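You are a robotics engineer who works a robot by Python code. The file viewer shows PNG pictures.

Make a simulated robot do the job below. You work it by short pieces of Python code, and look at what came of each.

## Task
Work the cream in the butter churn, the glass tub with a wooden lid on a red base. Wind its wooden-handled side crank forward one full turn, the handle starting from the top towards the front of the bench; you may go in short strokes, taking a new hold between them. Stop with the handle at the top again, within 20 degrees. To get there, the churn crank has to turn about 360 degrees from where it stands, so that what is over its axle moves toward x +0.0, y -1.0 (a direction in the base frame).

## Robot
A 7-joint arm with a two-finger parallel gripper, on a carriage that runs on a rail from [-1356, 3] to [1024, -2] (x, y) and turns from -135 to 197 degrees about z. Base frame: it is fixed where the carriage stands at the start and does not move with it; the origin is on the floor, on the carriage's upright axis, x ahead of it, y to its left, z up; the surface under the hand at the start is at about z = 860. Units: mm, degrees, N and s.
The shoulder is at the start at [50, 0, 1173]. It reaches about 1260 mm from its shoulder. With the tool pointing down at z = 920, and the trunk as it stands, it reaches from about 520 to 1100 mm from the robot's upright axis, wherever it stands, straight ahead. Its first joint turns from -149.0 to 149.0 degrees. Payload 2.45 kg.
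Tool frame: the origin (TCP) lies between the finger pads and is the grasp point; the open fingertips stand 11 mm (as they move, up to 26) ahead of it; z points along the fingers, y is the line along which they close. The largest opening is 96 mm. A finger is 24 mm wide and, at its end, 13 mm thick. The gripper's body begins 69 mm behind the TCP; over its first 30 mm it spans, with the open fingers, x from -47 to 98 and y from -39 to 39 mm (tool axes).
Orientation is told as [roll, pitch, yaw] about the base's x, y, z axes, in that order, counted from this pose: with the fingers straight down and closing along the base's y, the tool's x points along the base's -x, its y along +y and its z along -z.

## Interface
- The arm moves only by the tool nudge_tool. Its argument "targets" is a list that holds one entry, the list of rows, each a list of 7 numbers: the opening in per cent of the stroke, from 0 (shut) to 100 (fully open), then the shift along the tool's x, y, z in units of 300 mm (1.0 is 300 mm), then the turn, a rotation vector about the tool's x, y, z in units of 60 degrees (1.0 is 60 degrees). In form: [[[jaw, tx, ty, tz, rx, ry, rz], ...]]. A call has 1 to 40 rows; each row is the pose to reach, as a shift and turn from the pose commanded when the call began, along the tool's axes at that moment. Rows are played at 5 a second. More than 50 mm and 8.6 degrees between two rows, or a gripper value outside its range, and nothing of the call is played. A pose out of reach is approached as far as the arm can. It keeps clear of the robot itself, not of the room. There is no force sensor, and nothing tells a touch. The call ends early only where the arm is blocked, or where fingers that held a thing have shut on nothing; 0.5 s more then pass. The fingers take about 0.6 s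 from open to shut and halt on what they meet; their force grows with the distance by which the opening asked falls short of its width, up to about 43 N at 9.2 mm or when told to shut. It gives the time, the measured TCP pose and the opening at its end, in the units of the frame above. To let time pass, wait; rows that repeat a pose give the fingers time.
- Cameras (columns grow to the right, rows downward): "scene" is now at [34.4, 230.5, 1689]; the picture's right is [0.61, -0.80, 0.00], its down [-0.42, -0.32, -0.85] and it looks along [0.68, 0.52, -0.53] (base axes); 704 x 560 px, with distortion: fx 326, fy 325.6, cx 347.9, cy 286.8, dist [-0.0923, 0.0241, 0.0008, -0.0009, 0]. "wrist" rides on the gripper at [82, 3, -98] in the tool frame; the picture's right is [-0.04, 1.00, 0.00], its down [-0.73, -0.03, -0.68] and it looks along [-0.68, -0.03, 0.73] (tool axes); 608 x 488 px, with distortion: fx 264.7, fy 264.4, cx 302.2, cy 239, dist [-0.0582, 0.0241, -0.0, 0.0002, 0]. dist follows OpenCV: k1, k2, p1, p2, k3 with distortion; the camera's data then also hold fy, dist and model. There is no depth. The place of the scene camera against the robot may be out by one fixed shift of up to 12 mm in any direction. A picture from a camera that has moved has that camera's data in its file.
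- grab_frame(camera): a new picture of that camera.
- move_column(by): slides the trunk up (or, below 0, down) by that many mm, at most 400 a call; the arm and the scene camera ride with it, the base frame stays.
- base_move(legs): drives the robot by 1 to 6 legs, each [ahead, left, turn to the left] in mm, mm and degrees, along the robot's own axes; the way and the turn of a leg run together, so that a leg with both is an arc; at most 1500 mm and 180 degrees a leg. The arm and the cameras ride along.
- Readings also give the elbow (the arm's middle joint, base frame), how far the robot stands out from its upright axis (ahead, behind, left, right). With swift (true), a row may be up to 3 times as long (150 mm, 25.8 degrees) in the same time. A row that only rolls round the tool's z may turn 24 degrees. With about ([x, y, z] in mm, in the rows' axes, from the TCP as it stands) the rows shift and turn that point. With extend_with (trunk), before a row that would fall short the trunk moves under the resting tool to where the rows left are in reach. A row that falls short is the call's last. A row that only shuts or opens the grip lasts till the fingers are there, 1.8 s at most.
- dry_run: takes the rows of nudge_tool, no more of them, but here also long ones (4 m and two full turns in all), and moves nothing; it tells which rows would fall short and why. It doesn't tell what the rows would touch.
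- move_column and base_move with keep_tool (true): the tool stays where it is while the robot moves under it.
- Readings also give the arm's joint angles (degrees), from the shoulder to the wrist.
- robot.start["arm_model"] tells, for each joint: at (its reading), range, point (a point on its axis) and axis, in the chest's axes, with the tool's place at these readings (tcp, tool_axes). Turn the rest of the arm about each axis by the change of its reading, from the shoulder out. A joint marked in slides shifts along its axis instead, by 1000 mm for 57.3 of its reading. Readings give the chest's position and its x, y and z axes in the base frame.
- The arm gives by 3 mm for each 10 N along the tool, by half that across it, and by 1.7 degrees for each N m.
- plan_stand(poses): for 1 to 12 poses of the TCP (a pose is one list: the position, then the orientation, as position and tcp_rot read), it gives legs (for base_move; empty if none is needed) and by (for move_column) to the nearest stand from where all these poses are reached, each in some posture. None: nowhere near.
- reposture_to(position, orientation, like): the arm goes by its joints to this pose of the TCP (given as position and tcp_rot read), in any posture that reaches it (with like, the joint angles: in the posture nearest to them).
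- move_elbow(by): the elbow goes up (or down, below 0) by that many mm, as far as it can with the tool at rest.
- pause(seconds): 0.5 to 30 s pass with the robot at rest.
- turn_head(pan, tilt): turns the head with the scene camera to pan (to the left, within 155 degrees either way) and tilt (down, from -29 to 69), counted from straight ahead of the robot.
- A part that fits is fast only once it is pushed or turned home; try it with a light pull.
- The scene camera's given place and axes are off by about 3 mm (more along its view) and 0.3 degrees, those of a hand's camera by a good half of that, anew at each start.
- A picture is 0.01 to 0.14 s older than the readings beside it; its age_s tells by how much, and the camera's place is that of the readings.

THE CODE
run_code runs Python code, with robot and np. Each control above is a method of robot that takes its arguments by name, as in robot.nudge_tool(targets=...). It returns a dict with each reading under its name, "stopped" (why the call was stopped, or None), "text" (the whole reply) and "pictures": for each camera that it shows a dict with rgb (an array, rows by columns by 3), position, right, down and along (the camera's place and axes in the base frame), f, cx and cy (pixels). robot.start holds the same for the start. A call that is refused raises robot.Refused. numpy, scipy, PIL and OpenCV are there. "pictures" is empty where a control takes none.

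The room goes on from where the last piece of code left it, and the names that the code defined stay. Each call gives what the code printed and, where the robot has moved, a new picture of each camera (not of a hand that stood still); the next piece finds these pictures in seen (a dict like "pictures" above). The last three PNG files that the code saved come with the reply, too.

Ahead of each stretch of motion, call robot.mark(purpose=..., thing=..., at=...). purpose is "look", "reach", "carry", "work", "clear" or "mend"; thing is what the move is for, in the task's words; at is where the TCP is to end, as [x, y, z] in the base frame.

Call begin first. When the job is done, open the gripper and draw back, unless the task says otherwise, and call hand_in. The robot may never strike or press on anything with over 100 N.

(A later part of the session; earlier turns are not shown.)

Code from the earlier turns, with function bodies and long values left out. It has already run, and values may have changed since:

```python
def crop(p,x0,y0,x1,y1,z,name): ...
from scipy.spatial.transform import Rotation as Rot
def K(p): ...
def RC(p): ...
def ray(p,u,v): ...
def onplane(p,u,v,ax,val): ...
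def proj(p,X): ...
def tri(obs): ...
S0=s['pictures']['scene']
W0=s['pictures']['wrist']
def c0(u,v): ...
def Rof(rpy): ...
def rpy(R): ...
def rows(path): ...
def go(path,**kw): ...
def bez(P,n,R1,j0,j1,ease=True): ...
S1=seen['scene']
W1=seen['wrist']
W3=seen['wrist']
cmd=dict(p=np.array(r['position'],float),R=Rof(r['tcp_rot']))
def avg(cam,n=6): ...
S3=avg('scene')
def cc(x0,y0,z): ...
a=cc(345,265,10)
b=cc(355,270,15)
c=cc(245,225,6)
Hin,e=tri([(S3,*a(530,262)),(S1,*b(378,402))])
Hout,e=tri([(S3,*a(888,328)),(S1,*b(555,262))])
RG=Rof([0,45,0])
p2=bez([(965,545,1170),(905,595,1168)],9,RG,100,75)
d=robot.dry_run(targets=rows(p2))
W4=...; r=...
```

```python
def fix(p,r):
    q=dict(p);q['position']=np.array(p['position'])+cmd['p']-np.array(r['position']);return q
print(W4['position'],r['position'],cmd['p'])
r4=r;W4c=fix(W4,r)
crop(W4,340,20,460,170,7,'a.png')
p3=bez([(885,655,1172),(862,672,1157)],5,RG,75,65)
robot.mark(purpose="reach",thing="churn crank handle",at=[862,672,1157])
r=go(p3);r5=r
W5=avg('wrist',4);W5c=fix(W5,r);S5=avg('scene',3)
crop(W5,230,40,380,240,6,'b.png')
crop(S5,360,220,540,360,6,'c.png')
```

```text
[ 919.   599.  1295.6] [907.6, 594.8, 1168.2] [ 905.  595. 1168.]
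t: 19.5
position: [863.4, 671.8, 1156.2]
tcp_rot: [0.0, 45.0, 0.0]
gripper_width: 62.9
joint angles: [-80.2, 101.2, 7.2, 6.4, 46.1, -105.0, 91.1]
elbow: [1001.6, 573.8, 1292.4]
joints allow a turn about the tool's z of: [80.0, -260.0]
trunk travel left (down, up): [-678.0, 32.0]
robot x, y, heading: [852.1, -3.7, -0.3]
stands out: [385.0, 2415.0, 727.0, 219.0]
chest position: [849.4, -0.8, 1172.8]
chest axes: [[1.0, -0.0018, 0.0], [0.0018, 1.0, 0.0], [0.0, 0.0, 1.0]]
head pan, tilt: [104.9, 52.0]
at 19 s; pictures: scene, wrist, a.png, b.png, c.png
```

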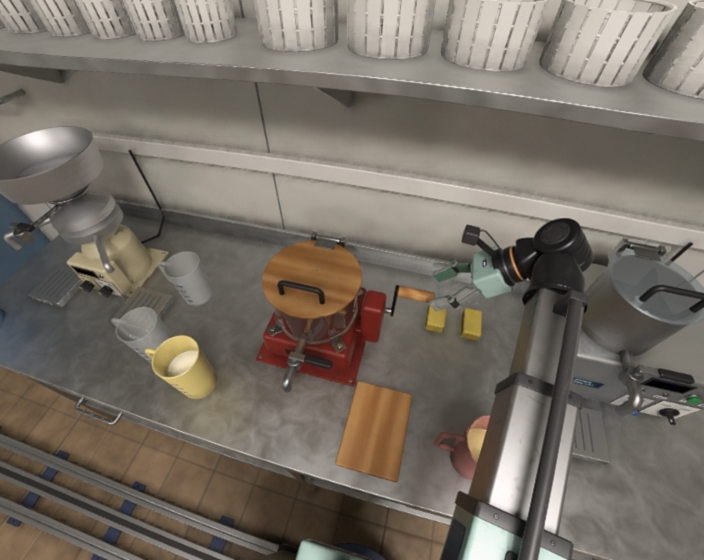

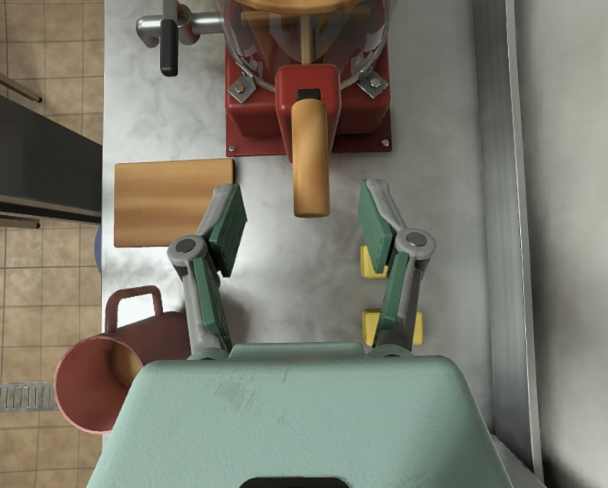

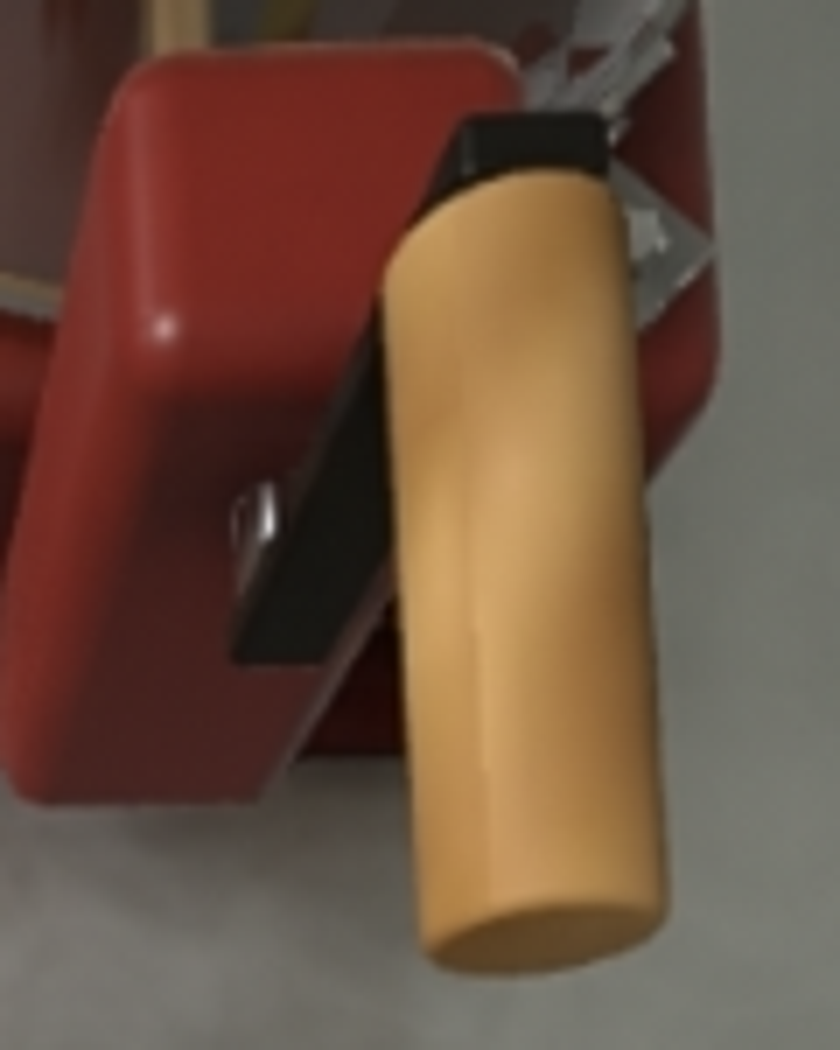

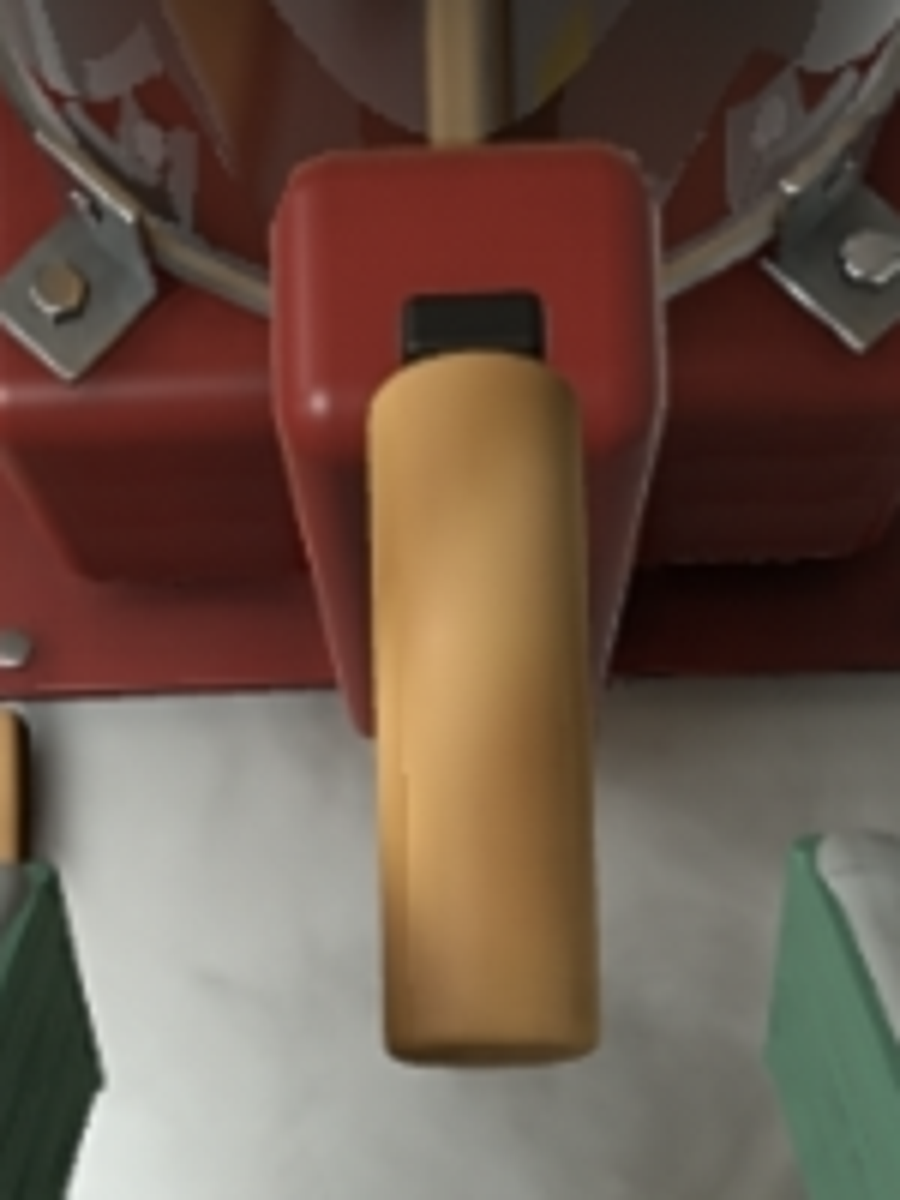

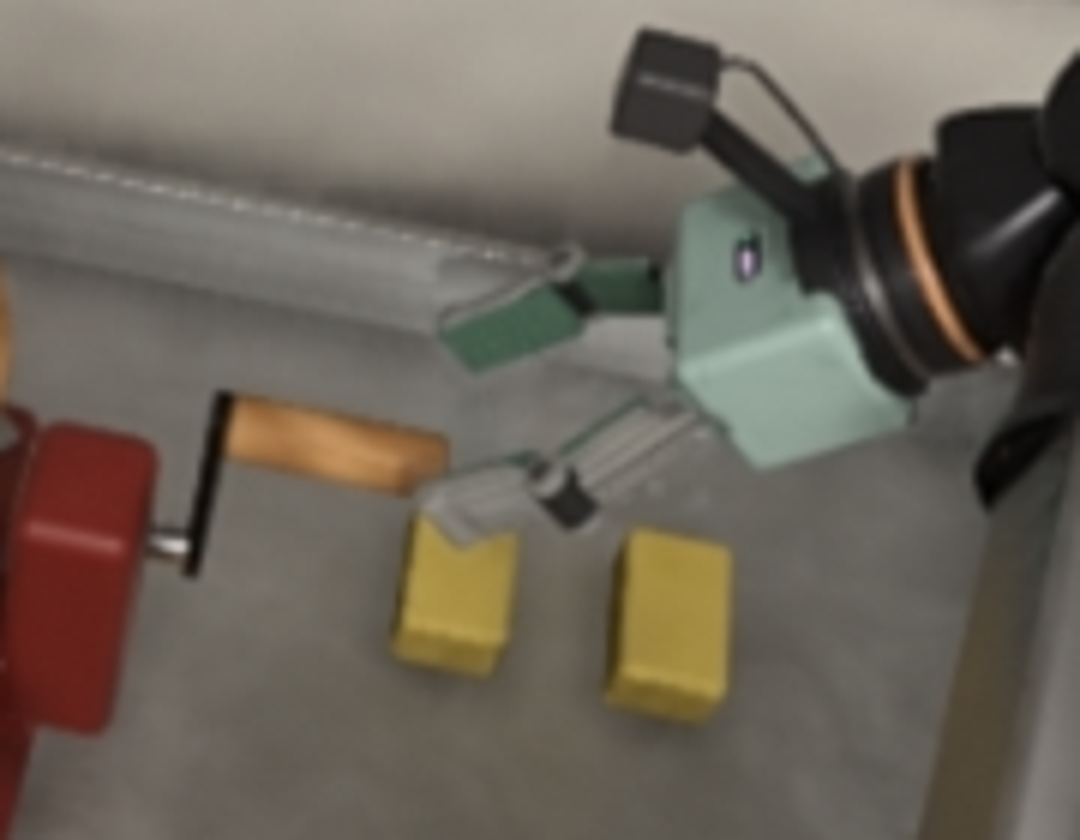

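```python
w4=cc(340,20,7);w5=cc(230,40,6)
for nm,(A,B) in dict(raw=(W4,W5),cmd=(W4c,W5c)).items():
    print(nm)
    E,e=tri([(A,*w4(546,938)),(B,*w5(493,1052))]);print(' end',E,e)
    TL,e=tri([(A,*w4(463,115)),(B,*w5(404,297))]);print(' arm top L',TL,e)
    TR,e=tri([(A,*w4(604,111)),(B,*w5(540,293))]);print(' arm top R',TR,e)
    print(' clamp',tri([(A,299.3,58.8),(B,*w5(57,287))]),'bolt',tri([(A,278.7,122.3),(B,231,148)]))
    print(' arm bottom',onplane(A,*w4(232,664),1,TL[1]),onplane(A,*w4(322,662),1,TR[1]))
    print(' arm bottom via x',onplane(A,*w4(232,664),0,TL[0]+6),onplane(A,*w4(322,662),0,TL[0]+6))
    print(' arm top outer L', onplane(A,*w4(470,172),1,TL[1]))
    print(' handle edges',onplane(B,*w5(385,1040),2,E[2]),onplane(B,*w5(600,1035),2,E[2]),onplane(B,*w5(368,420),2,E[2]),onplane(B,*w5(582,415),2,E[2]))
    print(' bolts',onplane(B,231,148,2,868),onplane(B,385.5,143,2,868))
    print(' clamps',onplane(B,*w5(57,287),2,968),onplane(B,*w5(868,255),2,968))
    print(' gearbox',onplane(B,*w5(272,300),2,1055),onplane(B,*w5(662,290),2,1055))
for y in (672,675,678):
    print('y',y,'axle',onplane(S3,*a(462,464),1,y),'handle',onplane(S3,*a(530,262),1,y))
```

```text
raw
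 end [ 853.8  677.6 1110.8] [0.17220930568170756, 0.1722093056818634]
 arm top L [ 773.7  670.3 1120.8] [0.12712959473060303, 0.1271295947308402]
 arm top R [ 773.1  684.7 1119.8] [0.24962901340294247, 0.2496290134033146]
 clamp (array([672.1, 593.2, 968.6]), [0.31748637138959723, 0.3174863713894902]) bolt (array([712.2, 555.2, 877.4]), [0.2547181239891624, 0.25471812398916127])
 arm bottom [ 778.9  670.3 1022.2] [ 777.7  684.7 1019.6]
 arm bottom via x [ 779.7  669.9 1023.8] [ 779.7  683.5 1023.6]
 arm top outer L [ 780.2  670.3 1121.6]
 handle edges [ 852.   665.8 1110.8] [ 852.1  689.1 1110.8] [ 781.9  665.6 1110.8] [ 782.3  689.5 1110.8]
 bolts [708.6 552.5 868. ] [709.9 800.9 868. ]
 clamps [671.3 592.9 968. ] [672.1 760.9 968. ]
 gearbox [ 731.8  648.4 1055. ] [ 732.9  706.6 1055. ]
cmd
 end [ 852.   677.6 1111.6] [0.2991902760384851, 0.2991902760385344]
 arm top L [ 771.6  670.4 1120.9] [0.34414166358423237, 0.3441416635839807]
 arm top R [ 770.9  684.9 1119.7] [0.4863744878250967, 0.48637448782501824]
 clamp (array([670.9, 593.5, 970. ]), [0.15186986323784976, 0.15186986323748625]) bolt (array([711.3, 555.8, 880.1]), [0.5200768021349258, 0.5200768021350731])
 arm bottom [ 776.5  670.4 1022.4] [ 775.1  684.9 1019.5]
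 arm bottom via x [ 777.6  669.8 1024.7] [ 777.6  683.4 1024.5]
 arm top outer L [ 777.8  670.4 1121.6]
 handle edges [ 850.6  666.  1111.6] [ 850.7  689.3 1111.6] [ 780.5  665.8 1111.6] [ 780.9  689.7 1111.6]
 bolts [706.9 552.5 868. ] [708.2 801.3 868. ]
 clamps [669.4 592.9 968. ] [670.2 761.3 968. ]
 gearbox [ 729.9  648.5 1055. ] [ 731.   706.9 1055. ]
y 672 axle [ 770.8  672.  1039.3] handle [ 777.   672.  1117.3]
y 675 axle [ 770.7  675.  1034.9] handle [ 776.9  675.  1113.5]
y 678 axle [ 770.6  678.  1030.5] handle [ 776.9  678.  1109.7]
at 19 s; pictures: none, as the robot has not moved
```

```python
G=np.array([826,677.5,1114.]);RAD=79.5;C=G-[0,0,RAD]
robot.mark(purpose="reach",thing="churn crank handle",at=G.tolist())
p4=bez([(845,677.5,1136),G],4,RG,65,52)+[(16,G,RG)]
r=go(p4);r6=r
W6=avg('wrist',3);S6=avg('scene',3)
crop(W6,200,60,410,350,4,'a.png');crop(S6,360,220,540,360,6,'b.png')
```

```text
t: 21.6
position: [828.3, 677.6, 1114.3]
tcp_rot: [-0.1, 45.1, 0.0]
gripper_width: 23.4
joint angles: [-83.2, 97.8, 7.1, 6.2, 45.6, -100.5, 90.7]
elbow: [972.1, 576.9, 1252.3]
joints allow a turn about the tool's z of: [80.0, -260.0]
trunk travel left (down, up): [-678.0, 32.0]
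robot x, y, heading: [852.1, -3.7, -0.3]
stands out: [385.0, 2415.0, 718.0, 219.0]
chest position: [849.5, -0.8, 1172.8]
chest axes: [[1.0, -0.0018, 0.0], [0.0018, 1.0, 0.0], [0.0, 0.0, 1.0]]
head pan, tilt: [104.9, 52.0]
at 22 s; pictures: scene, wrist, a.png, b.png
```

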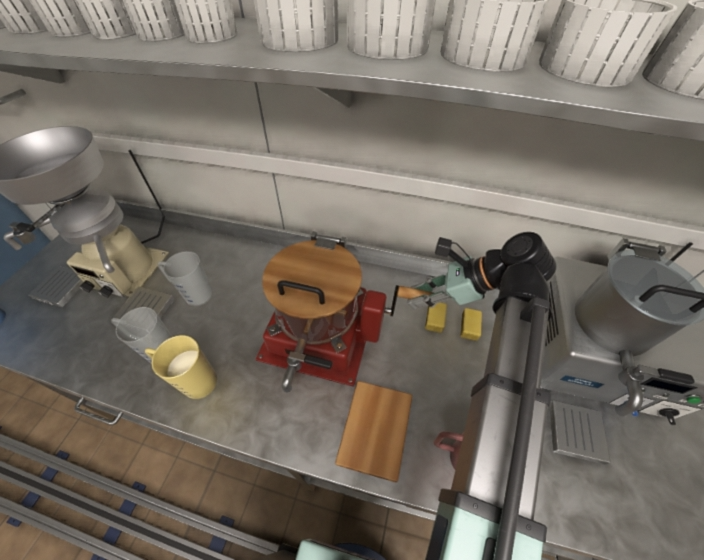

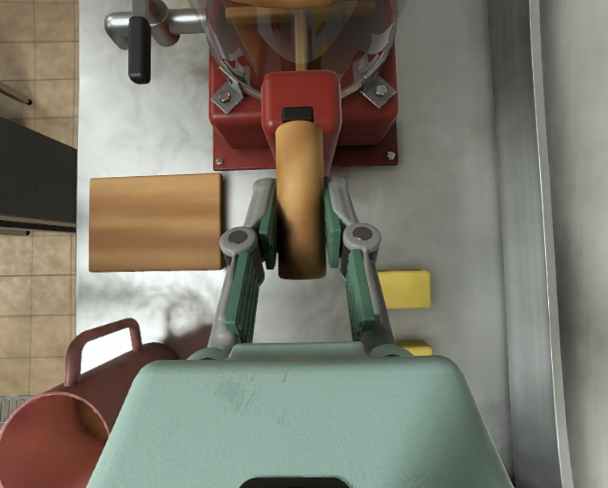

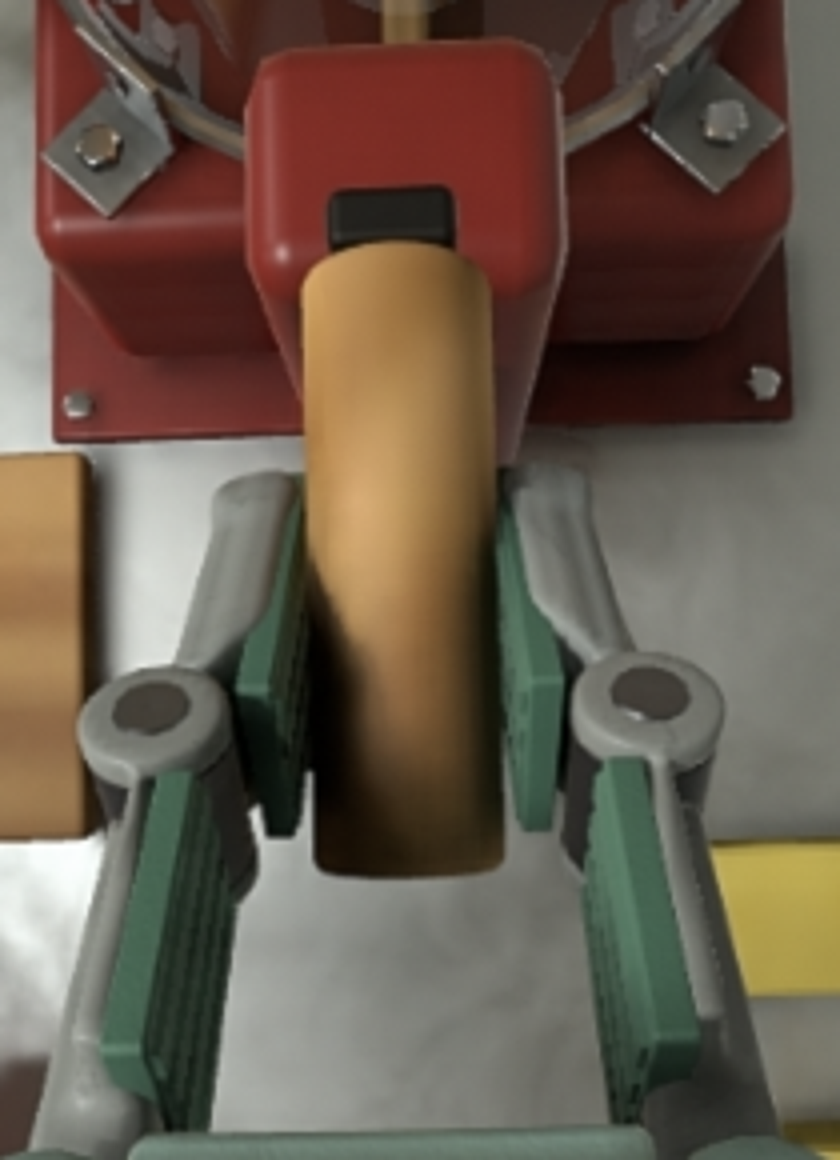

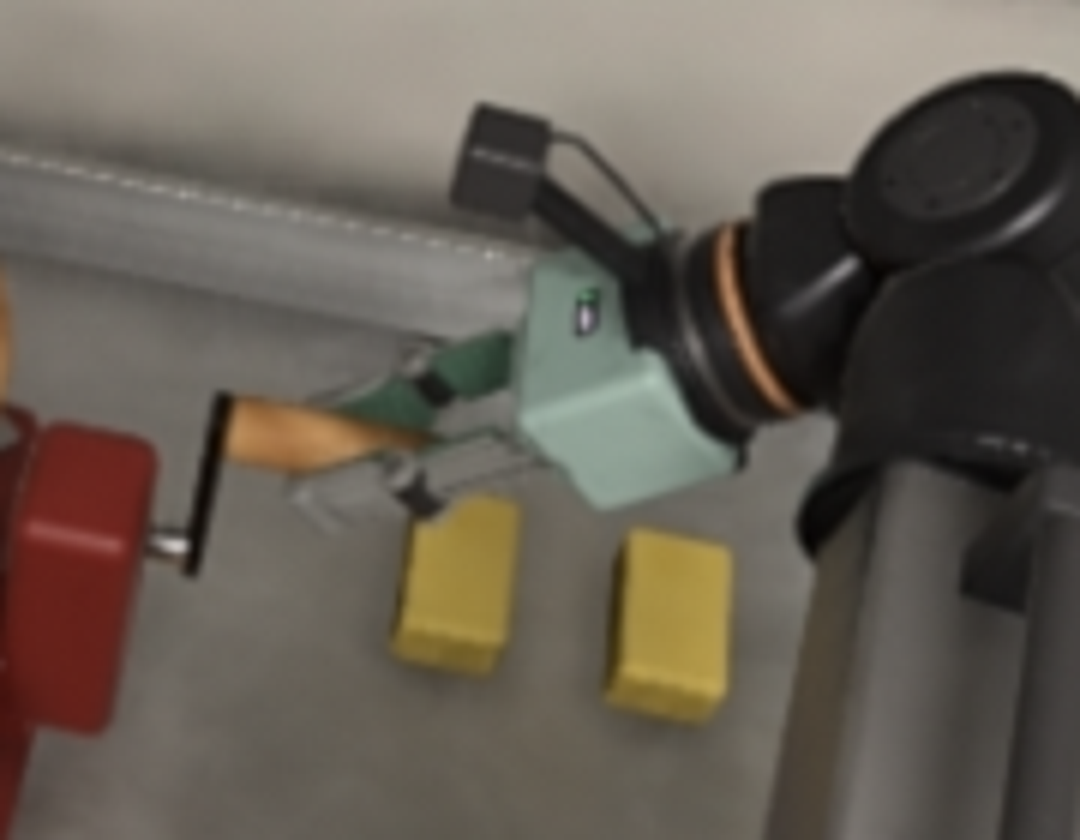

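```python
def P(th): t=np.radians(th);return C+RAD*np.array([0,-np.sin(t),np.cos(t)])
print(robot.dry_run(targets=rows([(16,P(t),RG) for t in range(10,361,10)]))['text'])
robot.mark(purpose="work",thing="churn crank",at=P(60).tolist())
r=go([(16,P(t),RG) for t in (5,13,22,31,40,48,55,60)]);r7=r
print(P(60))
W7=avg('wrist',3);S7=avg('scene',3)
crop(W7,200,60,410,350,4,'a.png');crop(S7,360,240,540,380,6,'b.png')
```

```text
every row is in reach
t: 23.7
position: [828.7, 612.5, 1075.0]
tcp_rot: [0.6, 45.2, 0.0]
gripper_width: 23.0
joint angles: [-82.3, 95.1, 5.0, 4.1, 45.5, -98.5, 88.0]
elbow: [968.0, 511.5, 1221.7]
joints allow a turn about the tool's z of: [80.0, -260.0]
trunk travel left (down, up): [-678.0, 32.0]
robot x, y, heading: [852.1, -3.7, -0.3]
stands out: [385.0, 2415.0, 651.0, 219.0]
chest position: [849.4, -0.9, 1172.2]
chest axes: [[1.0, -0.0017, 0.0001], [0.0017, 1.0, -0.0005], [-0.0001, 0.0005, 1.0]]
head pan, tilt: [104.9, 52.0]
[ 826.   608.7 1074.2]
at 24 s; pictures: scene, wrist, a.png, b.png
```

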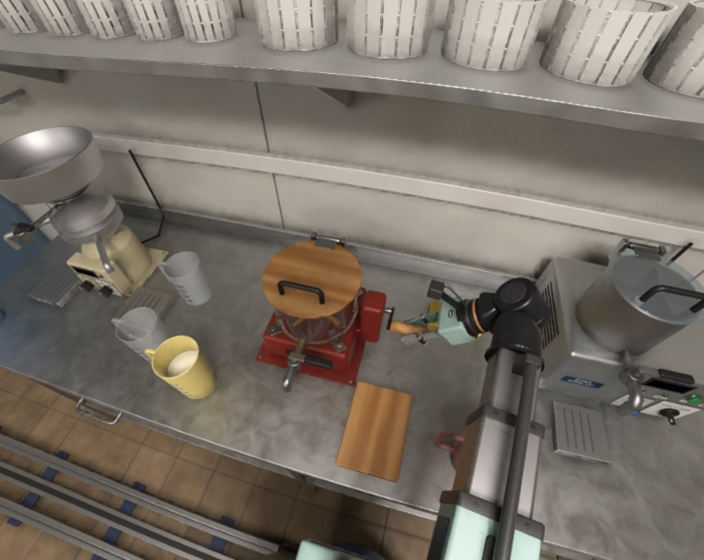

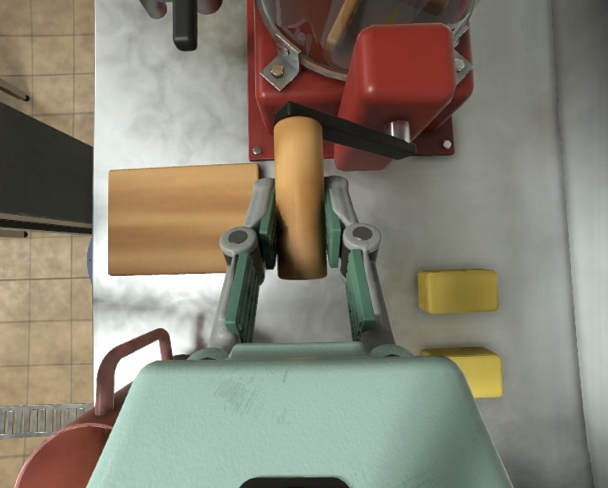

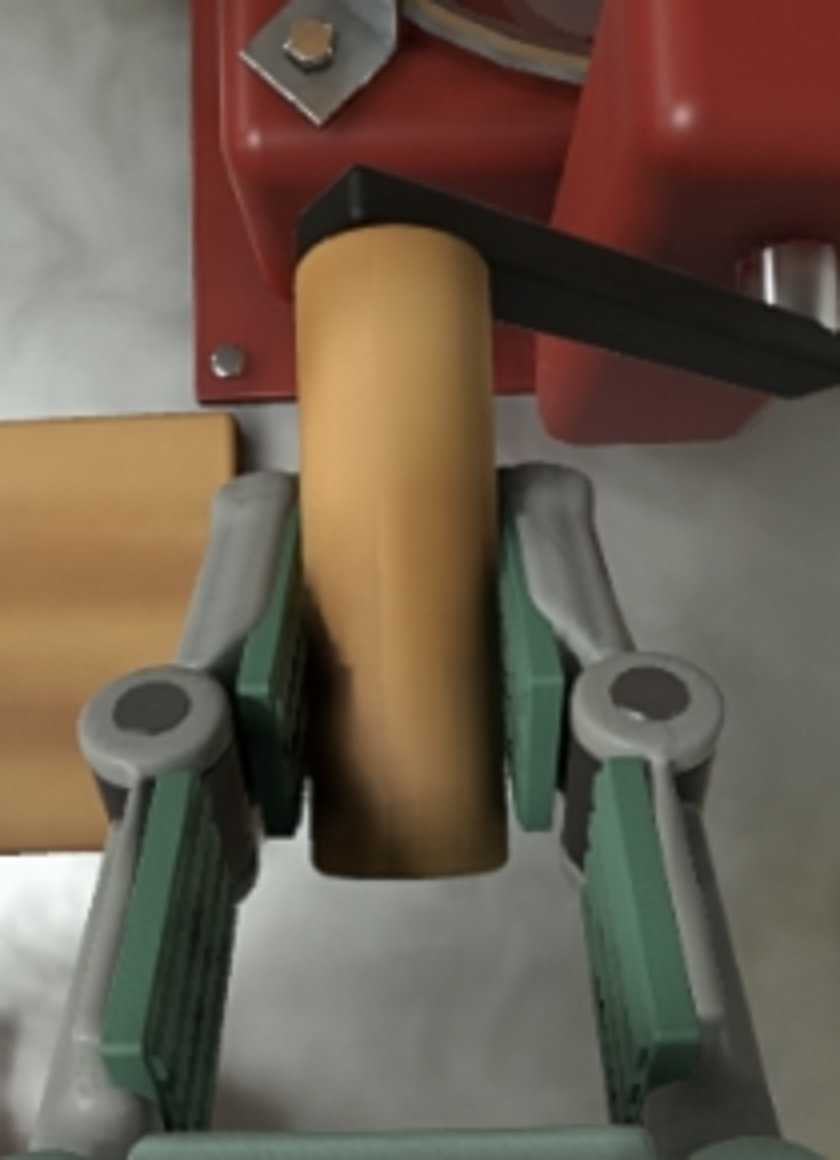

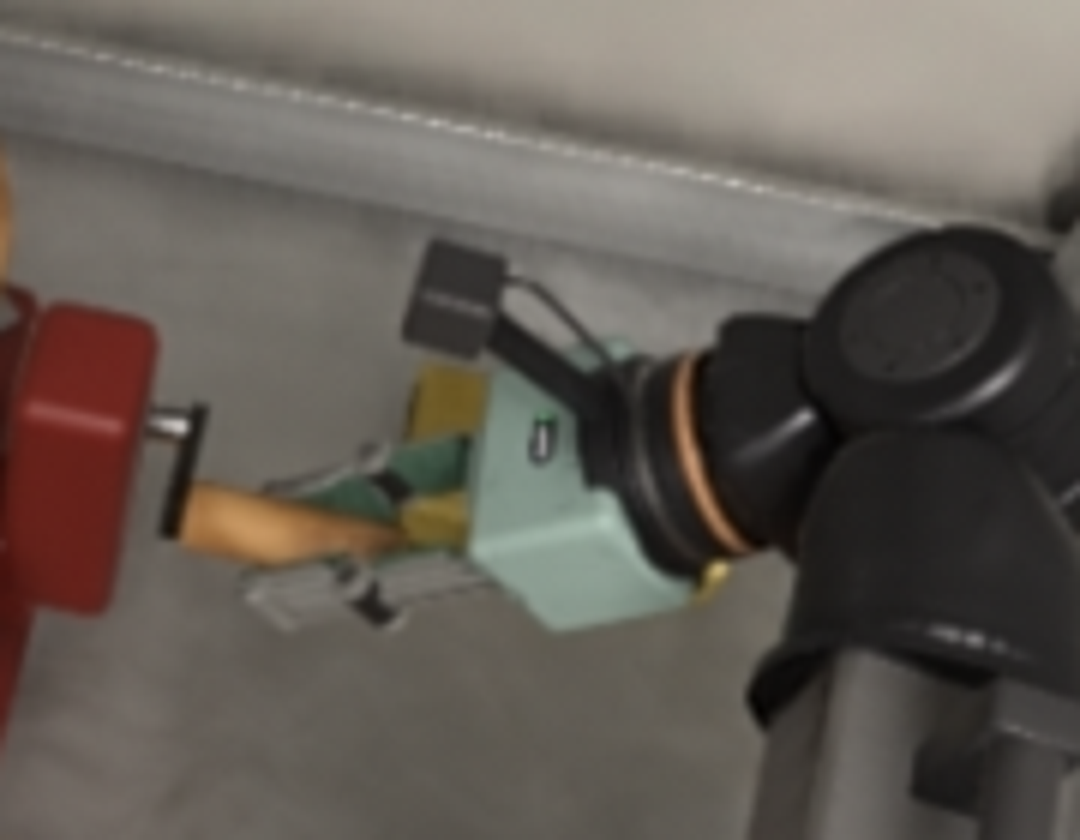

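```python
w6=cc(200,60,4)
def toolcam(p,r):
    R=Rof(r['tcp_rot']);q=dict(p);q['position']=R.T@(np.array(p['position'])-np.array(r['position']))
    for k in('right','down','along'):q[k]=R.T@np.array(p[k])
    return q
T6=toolcam(W6,r6);print(T6['position'])
print('pad prox top',onplane(T6,*w6(268,680),0,11),onplane(T6,*w6(533,675),0,11),'prox bottom',onplane(T6,*w6(295,835),0,-11),onplane(T6,*w6(524,830),0,-11),'distal top',onplane(T6,*w6(304,475),0,11),onplane(T6,*w6(497,468),0,11))
print('handle root top W6',onplane(W6,*w6(396,241),0,780),'W7',onplane(W7,*w6(392,224),0,780))
print('arm corners W7',onplane(W7,*w6(357,164),0,773.5),onplane(W7,*w6(790,398),0,780))
print('axle',tri([(W7,399.5,127),(S3,*a(395,452))]), onplane(W7,399.5,127,1,677.3))
crop(W7,360,100,440,170,12,'a.png')
def Rt(al,phi): return Rot.from_euler('x',phi,degrees=True).as_matrix()@Rof([0,al,0])
AX=np.array([826,677.5,1031.5])
def H(th): t=np.radians(th);return AX+RAD*np.array([0,-np.sin(t),np.cos(t)])
def up(phi): t=np.radians(phi);return np.array([0,-np.sin(t),np.cos(t)])
SH=np.array([899.4,-0.8,1172.5]);JUG=np.array([1013,446,1007.])
def info(p,R):
    w=p-216*R[:,2];d=(w-SH);L=np.linalg.norm(d)
    rim=JUG+52*np.array([[np.cos(t),np.sin(t),0] for t in np.linspace(0,6.3,40)])
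    seg=np.r_[np.linspace(SH,w,100),np.linspace(w,p,30)]
    return w,round(L),round(np.degrees(np.arccos(d@R[:,2]/L)),1),round(np.min(np.linalg.norm(seg[:,None]-rim[None],axis=2)))
for th,al,phi in [(101,45,45),(106,45,50),(106,55,-38),(106,55,-34),(106,52,-34),(140,55,-34),(180,55,-20),(180,52,-20),(225,55,10),(270,55,45),(315,55,78),(360,55,105),(360,52,105),(360,55,110)]:
    print(th,al,phi,info(H(th)+3*up(phi),Rt(al,phi)))
```

```text
[ 80.9   3.6 -97.8]
pad prox top [ 11.  -13.7 -16.2] [ 11.   13.2 -16.7] prox bottom [-11.  -13.3 -18. ] [-11.   12.9 -18.2] distal top [ 11.  -13.   24.7] [11.  12.1 24.7]
handle root top W6 [ 780.   677.8 1120.7] W7 [ 780.   612.  1086.6]
arm corners W7 [ 773.5  608.3 1088. ] [ 780.  678. 1023.]
axle (array([ 755.2,  683.1, 1020.5]), [1.1284957461434997, 1.1284957461433245]) [ 762.   677.3 1033.2]
101 45 45 (array([ 978.7,  489.3, 1126.5]), 499, np.float64(64.8), 105)
106 45 50 (array([ 978.7,  481.8, 1109.7]), 493, np.float64(61.7), 90)
106 55 -38 (array([1002.9,  679.2, 1109.6]), 691, np.float64(115.4), 120)
106 55 -34 (array([1002.9,  672. , 1114.8]), 683, np.float64(113.6), 123)
106 52 -34 (array([ 996.2,  677.1, 1122.3]), 687, np.float64(114.4), 129)
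140 55 -34 (array([1002.9,  697.4, 1075.8]), 712, np.float64(111.6), 97)
180 55 -20 (array([1002.9,  720.9, 1071.2]), 736, np.float64(103.5), 97)
180 52 -20 (array([ 996.2,  724. , 1079.8]), 737, np.float64(103.8), 103)
225 55 10 (array([1002.9,  711.7, 1100.2]), 724, np.float64(87.9), 116)
270 55 45 (array([1002.9,  667.3, 1121.2]), 678, np.float64(72.2), 128)
315 55 78 (array([1002.9,  609.6, 1114.1]), 622, np.float64(64.8), 118)
360 55 105 (array([1002.9,  554.9, 1078.2]), 573, np.float64(68.6), 80)
360 52 105 (array([ 996.2,  546.2, 1075.8]), 564, np.float64(65.5), 77)
360 55 110 (array([1002.9,  558.3, 1067.6]), 578, np.float64(70.2), 71)
at 24 s; pictures: a.png
```

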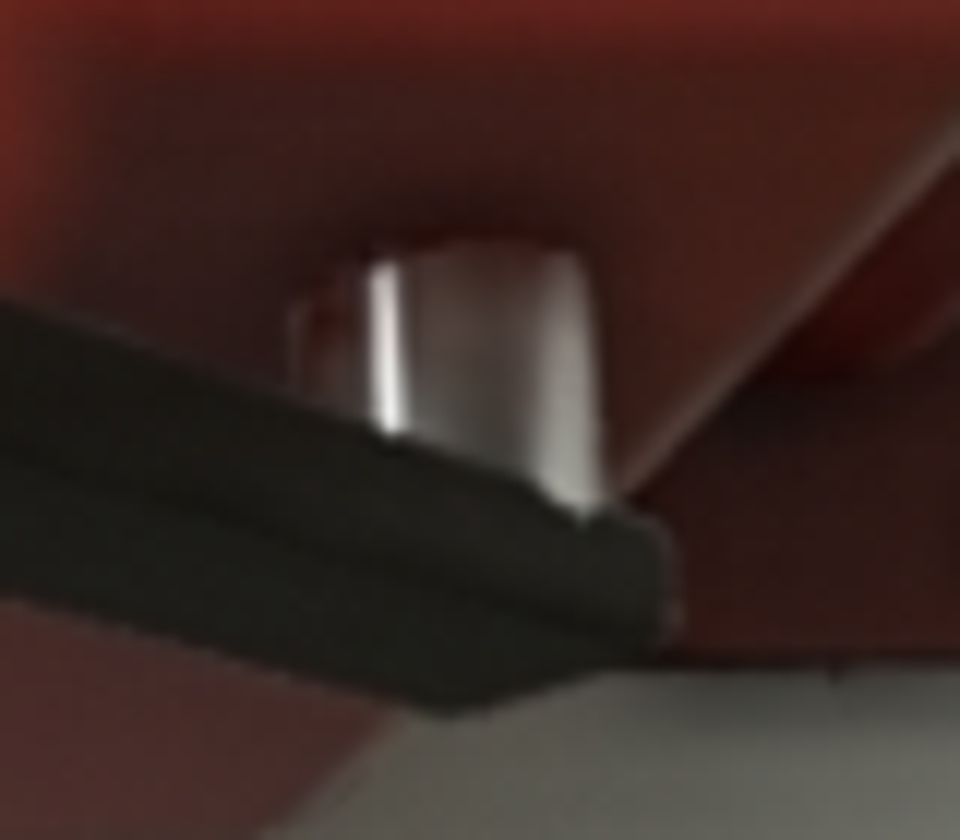

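```python
def pose(j,th,al,phi,dl): return (j,H(th)-dl*up(phi),Rt(al,phi))
st1=[pose(16,55.3+f,45,f,2.5) for f in (5,12.5,20.5,28.5,36.5,44,50)]
sw=[pose(40,105.3,45+10*u,50-85*u,2.5+1.5*u) for u in (0,.06,.15,.245,.34,.435,.53,.625,.72,.815,.91,1)]
d=robot.dry_run(targets=rows(st1+sw));print(d['text'])
if 'every row' in d['text']:
    robot.mark(purpose="work",thing="churn crank",at=st1[-1][1].tolist())
    r8=go(st1);print(cmd['p'],rpy(cmd['R']))
    W8=robot.grab_frame(camera='wrist')['pictures']['wrist'];crop(W8,0,0,608,488,1,'a.png')
    if r8['stopped'] is None and 20<r8['gripper_width']<26 and np.linalg.norm(np.array(r8['position'])-cmd['p'])<7:
        robot.mark(purpose="reach",thing="churn crank handle",at=sw[-1][1].tolist())
        r9=go(sw);print(cmd['p'],rpy(cmd['R']))
        W9=avg('wrist',3);crop(W9,200,20,440,310,4,'b.png')
```

```text
every row is in reach
t: 25.5
position: [828.0, 601.1, 1008.8]
tcp_rot: [59.1, 27.1, 37.4]
gripper_width: 23.0
joint angles: [-80.4, 82.4, 1.5, 0.7, 63.3, -62.0, 37.0]
elbow: [964.8, 385.7, 1120.1]
joints allow a turn about the tool's z of: [130.0, -210.0]
trunk travel left (down, up): [-678.0, 32.0]
robot x, y, heading: [852.1, -3.7, -0.3]
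stands out: [385.0, 2415.0, 639.0, 218.0]
chest position: [847.9, -1.6, 1172.7]
chest axes: [[1.0, -0.0017, 0.0], [0.0017, 1.0, 0.0005], [0.0, -0.0005, 1.0]]
head pan, tilt: [104.9, 52.0]
[ 826.   602.7 1008.9] [59.3 27.  37.5]
t: 29.0
position: [828.0, 599.8, 1007.5]
tcp_rot: [-50.7, 42.1, -39.3]
gripper_width: 38.3
joint angles: [-81.1, 84.7, 6.8, 6.0, 55.9, -114.0, 109.9]
elbow: [990.3, 574.8, 1121.4]
joints allow a turn about the tool's z of: [60.0, -280.0]
trunk travel left (down, up): [-678.0, 32.0]
robot x, y, heading: [852.1, -3.7, -0.3]
stands out: [385.0, 2415.0, 725.0, 219.0]
chest position: [849.4, -2.2, 1173.0]
chest axes: [[1.0, -0.0018, 0.0], [0.0018, 1.0, -0.0001], [0.0, 0.0001, 1.0]]
head pan, tilt: [104.9, 52.0]
[ 826.   598.5 1007.2] [-50.7  42.1 -39.3]
at 29 s; pictures: scene, wrist, a.png, b.png
```

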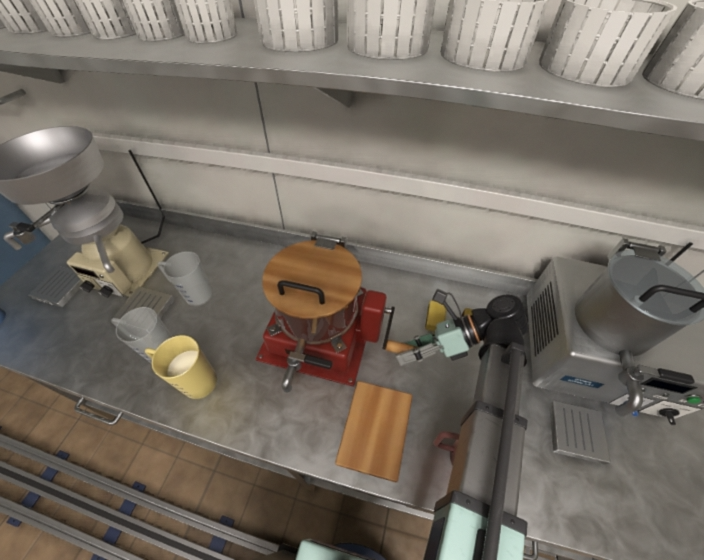

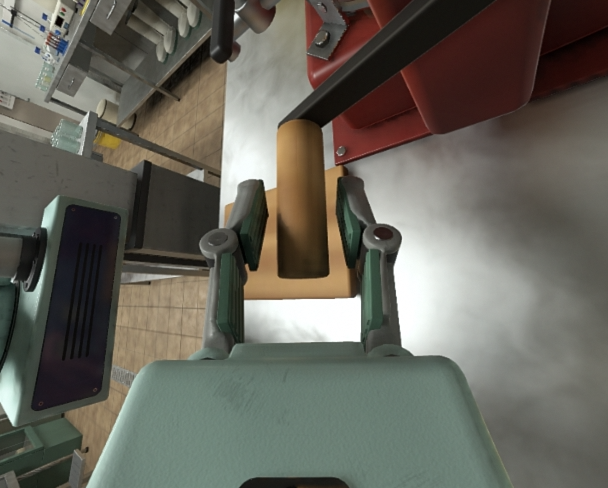

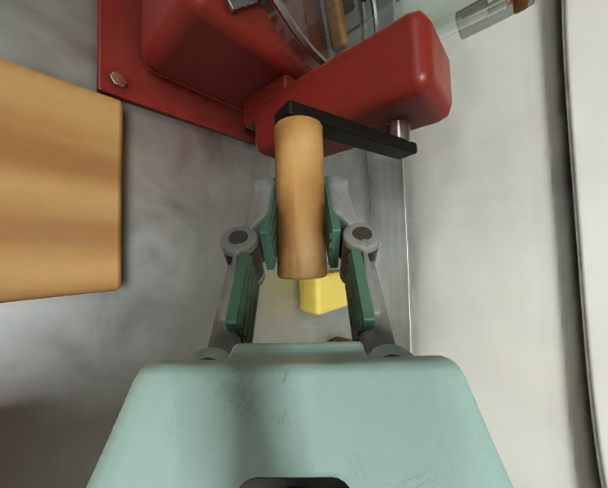

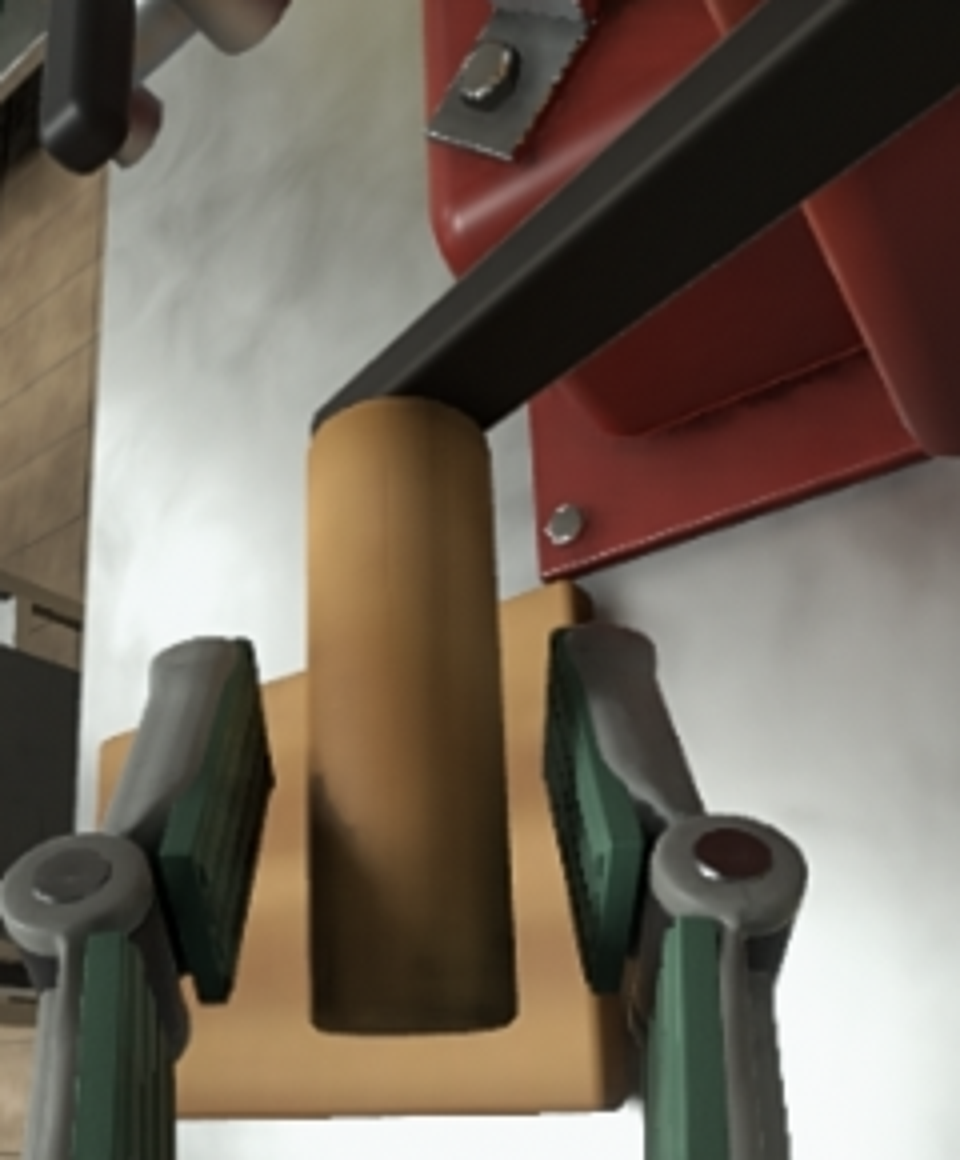

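```python
from scipy.interpolate import PchipInterpolator as PI
phiF=PI([105.3,140,180,225,270,315,360],[-35,-34,-18,16,53,84,104])
def s2(th,j=18):
    phi=float(phiF(th));rel=th-phi
    return pose(j,th,55,phi,float(np.interp(rel,[140,163,175,222,235,260],[4,-.3,-1,-1,-2.8,-7.8])))
ths=[105.3,110,117]+list(np.arange(125,262,8.5))+[267,271]
st2=[s2(t) for t in ths]
for t,x in list(zip(ths,st2))[::3]: print(t,round(t-float(phiF(t))),info(x[1],x[2]))
d=robot.dry_run(targets=rows(st2));print(d['text'])
if 'every row' in d['text']:
    robot.mark(purpose="work",thing="churn crank",at=st2[-1][1].tolist())
    r10=go(st2);print(cmd['p'],rpy(cmd['R']))
    W10=avg('wrist',3);crop(W10,150,20,440,310,4,'b.png')
```

```text
105.3 140 (array([1002.9,  669.6, 1108.8]), 681, np.float64(113.8), 119)
125.0 160 (array([1002.9,  682.6, 1087.5]), 696, np.float64(112.6), 104)
150.5 183 (array([1002.9,  704.6, 1068.2]), 721, np.float64(110.2), 93)
176.0 196 (array([1002.9,  714.9, 1069.5]), 730, np.float64(103.5), 95)
201.5 205 (array([1002.9,  713.8, 1082.2]), 728, np.float64(94.5), 104)
227.0 209 (array([1002.9,  697.9, 1096.3]), 710, np.float64(83.7), 112)
252.5 214 (array([1002.9,  674.8, 1104.7]), 687, np.float64(74.0), 116)
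271 217 (array([1002.9,  656.3, 1106.7]), 668, np.float64(68.8), 116)
every row is in reach
t: 34.6
position: [829.2, 757.5, 1033.6]
tcp_rot: [66.9, 28.6, 48.7]
gripper_width: 23.6
joint angles: [-81.0, 84.5, 6.3, 5.6, 70.5, -68.6, 32.5]
elbow: [987.4, 555.9, 1120.7]
joints allow a turn about the tool's z of: [140.0, -200.0]
trunk travel left (down, up): [-678.0, 32.0]
robot x, y, heading: [852.1, -3.7, -0.3]
stands out: [385.0, 2415.0, 794.0, 219.0]
chest position: [849.4, -1.7, 1173.0]
chest axes: [[1.0, -0.0018, 0.0], [0.0018, 1.0, -0.0005], [0.0, 0.0005, 1.0]]
head pan, tilt: [104.9, 52.0]
[ 826.   756.2 1033.5] [67.2 29.  49. ]
at 35 s; pictures: scene, wrist, b.png
```

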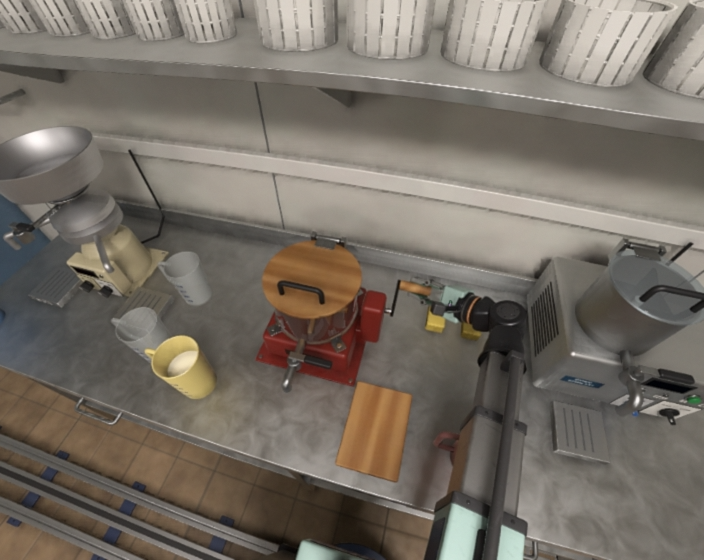

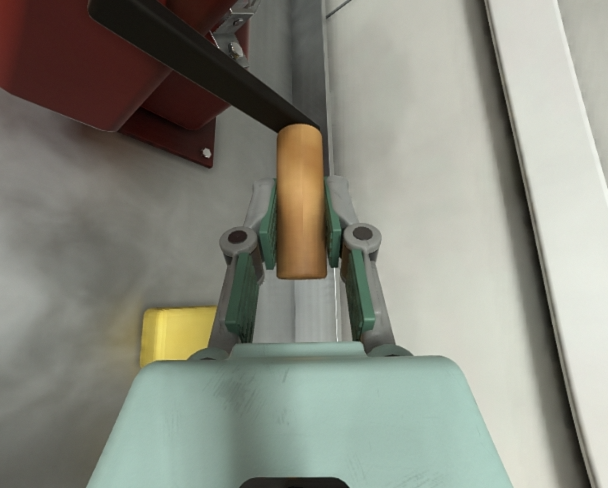

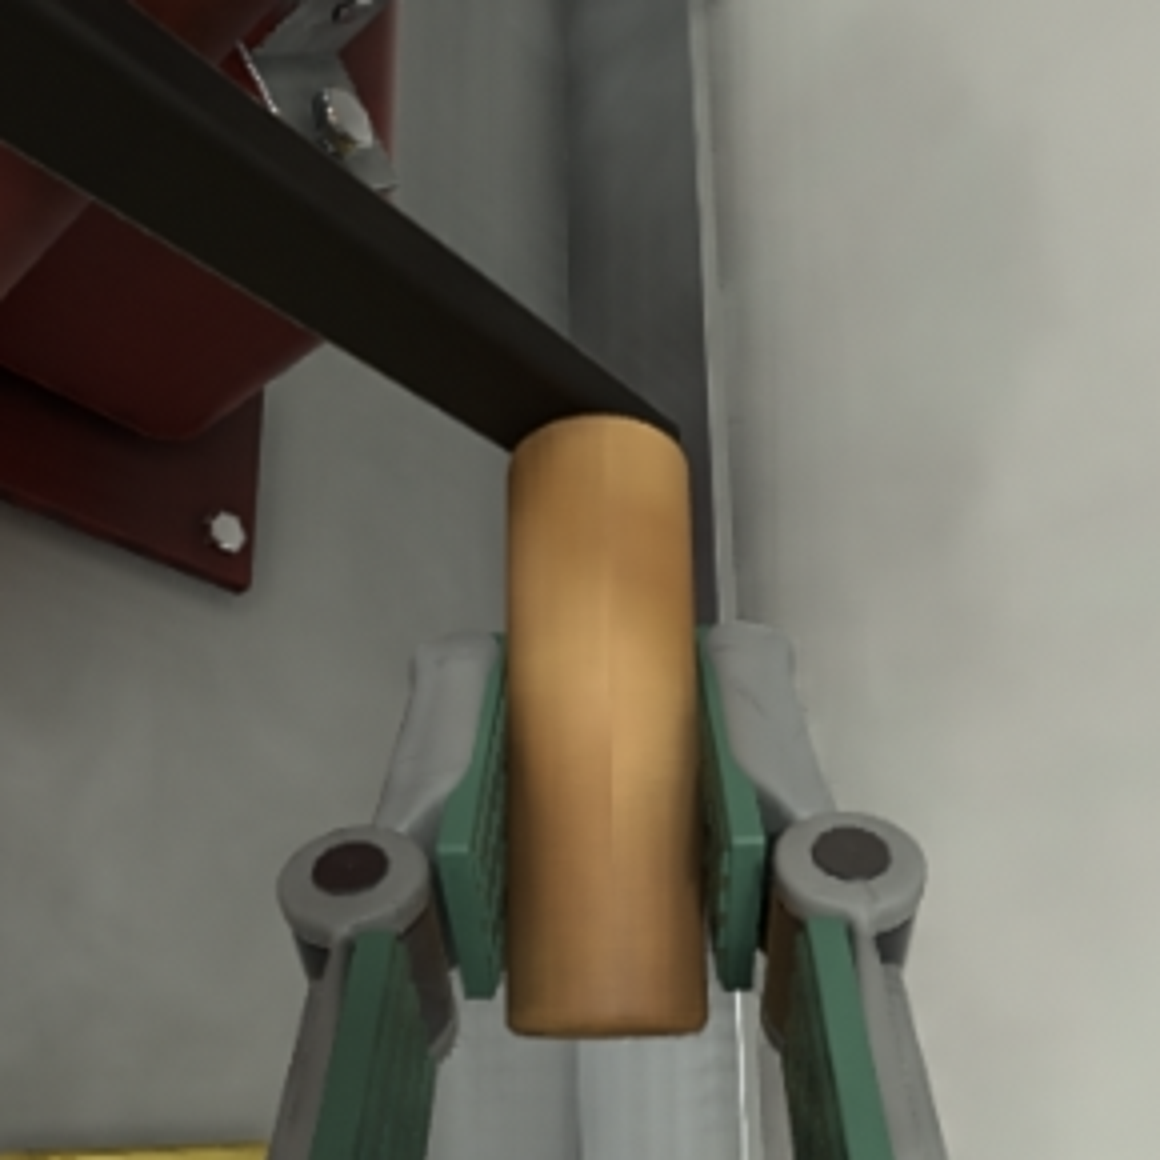

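```python
ths=[276,283]+list(np.arange(291,351,8.4))+[356,360]
st3=[s2(t) for t in ths]
d=robot.dry_run(targets=rows(st3));print(d['text'])
if 'every row' in d['text']:
    robot.mark(purpose="work",thing="churn crank",at=st3[-1][1].tolist())
    r11=go(st3);print(cmd['p'],rpy(cmd['R']))
    W11=avg('wrist',3);S11=avg('scene',3);crop(S11,345,265,455,355,10,'a.png')
    print('expected handle root/end in wrist',proj(W11,[(780,677.5,1111),(853,677.5,1111),(780,677.5,1031.5)]))
```

```text
every row is in reach
t: 37.4
position: [827.4, 675.4, 1109.1]
tcp_rot: [98.3, -11.8, 53.7]
gripper_width: 23.6
joint angles: [-79.3, 80.6, 3.5, 2.9, 102.8, -68.3, -25.6]
elbow: [985.4, 449.1, 1094.1]
joints allow a turn about the tool's z of: [190.0, -140.0]
trunk travel left (down, up): [-678.0, 32.0]
robot x, y, heading: [852.1, -3.7, -0.3]
stands out: [385.0, 2415.0, 707.0, 219.0]
chest position: [848.6, -0.7, 1173.5]
chest axes: [[1.0, -0.0018, 0.0], [0.0018, 1.0, -0.0009], [0.0, 0.0009, 1.0]]
head pan, tilt: [104.9, 52.0]
[ 826.   670.7 1109.3] [ 98.1 -11.4  54.2]
expected handle root/end in wrist [[303.4 141.7]
 [306.5 280.6]
 [140.2 125.6]]
at 37 s; pictures: scene, wrist, a.png
```

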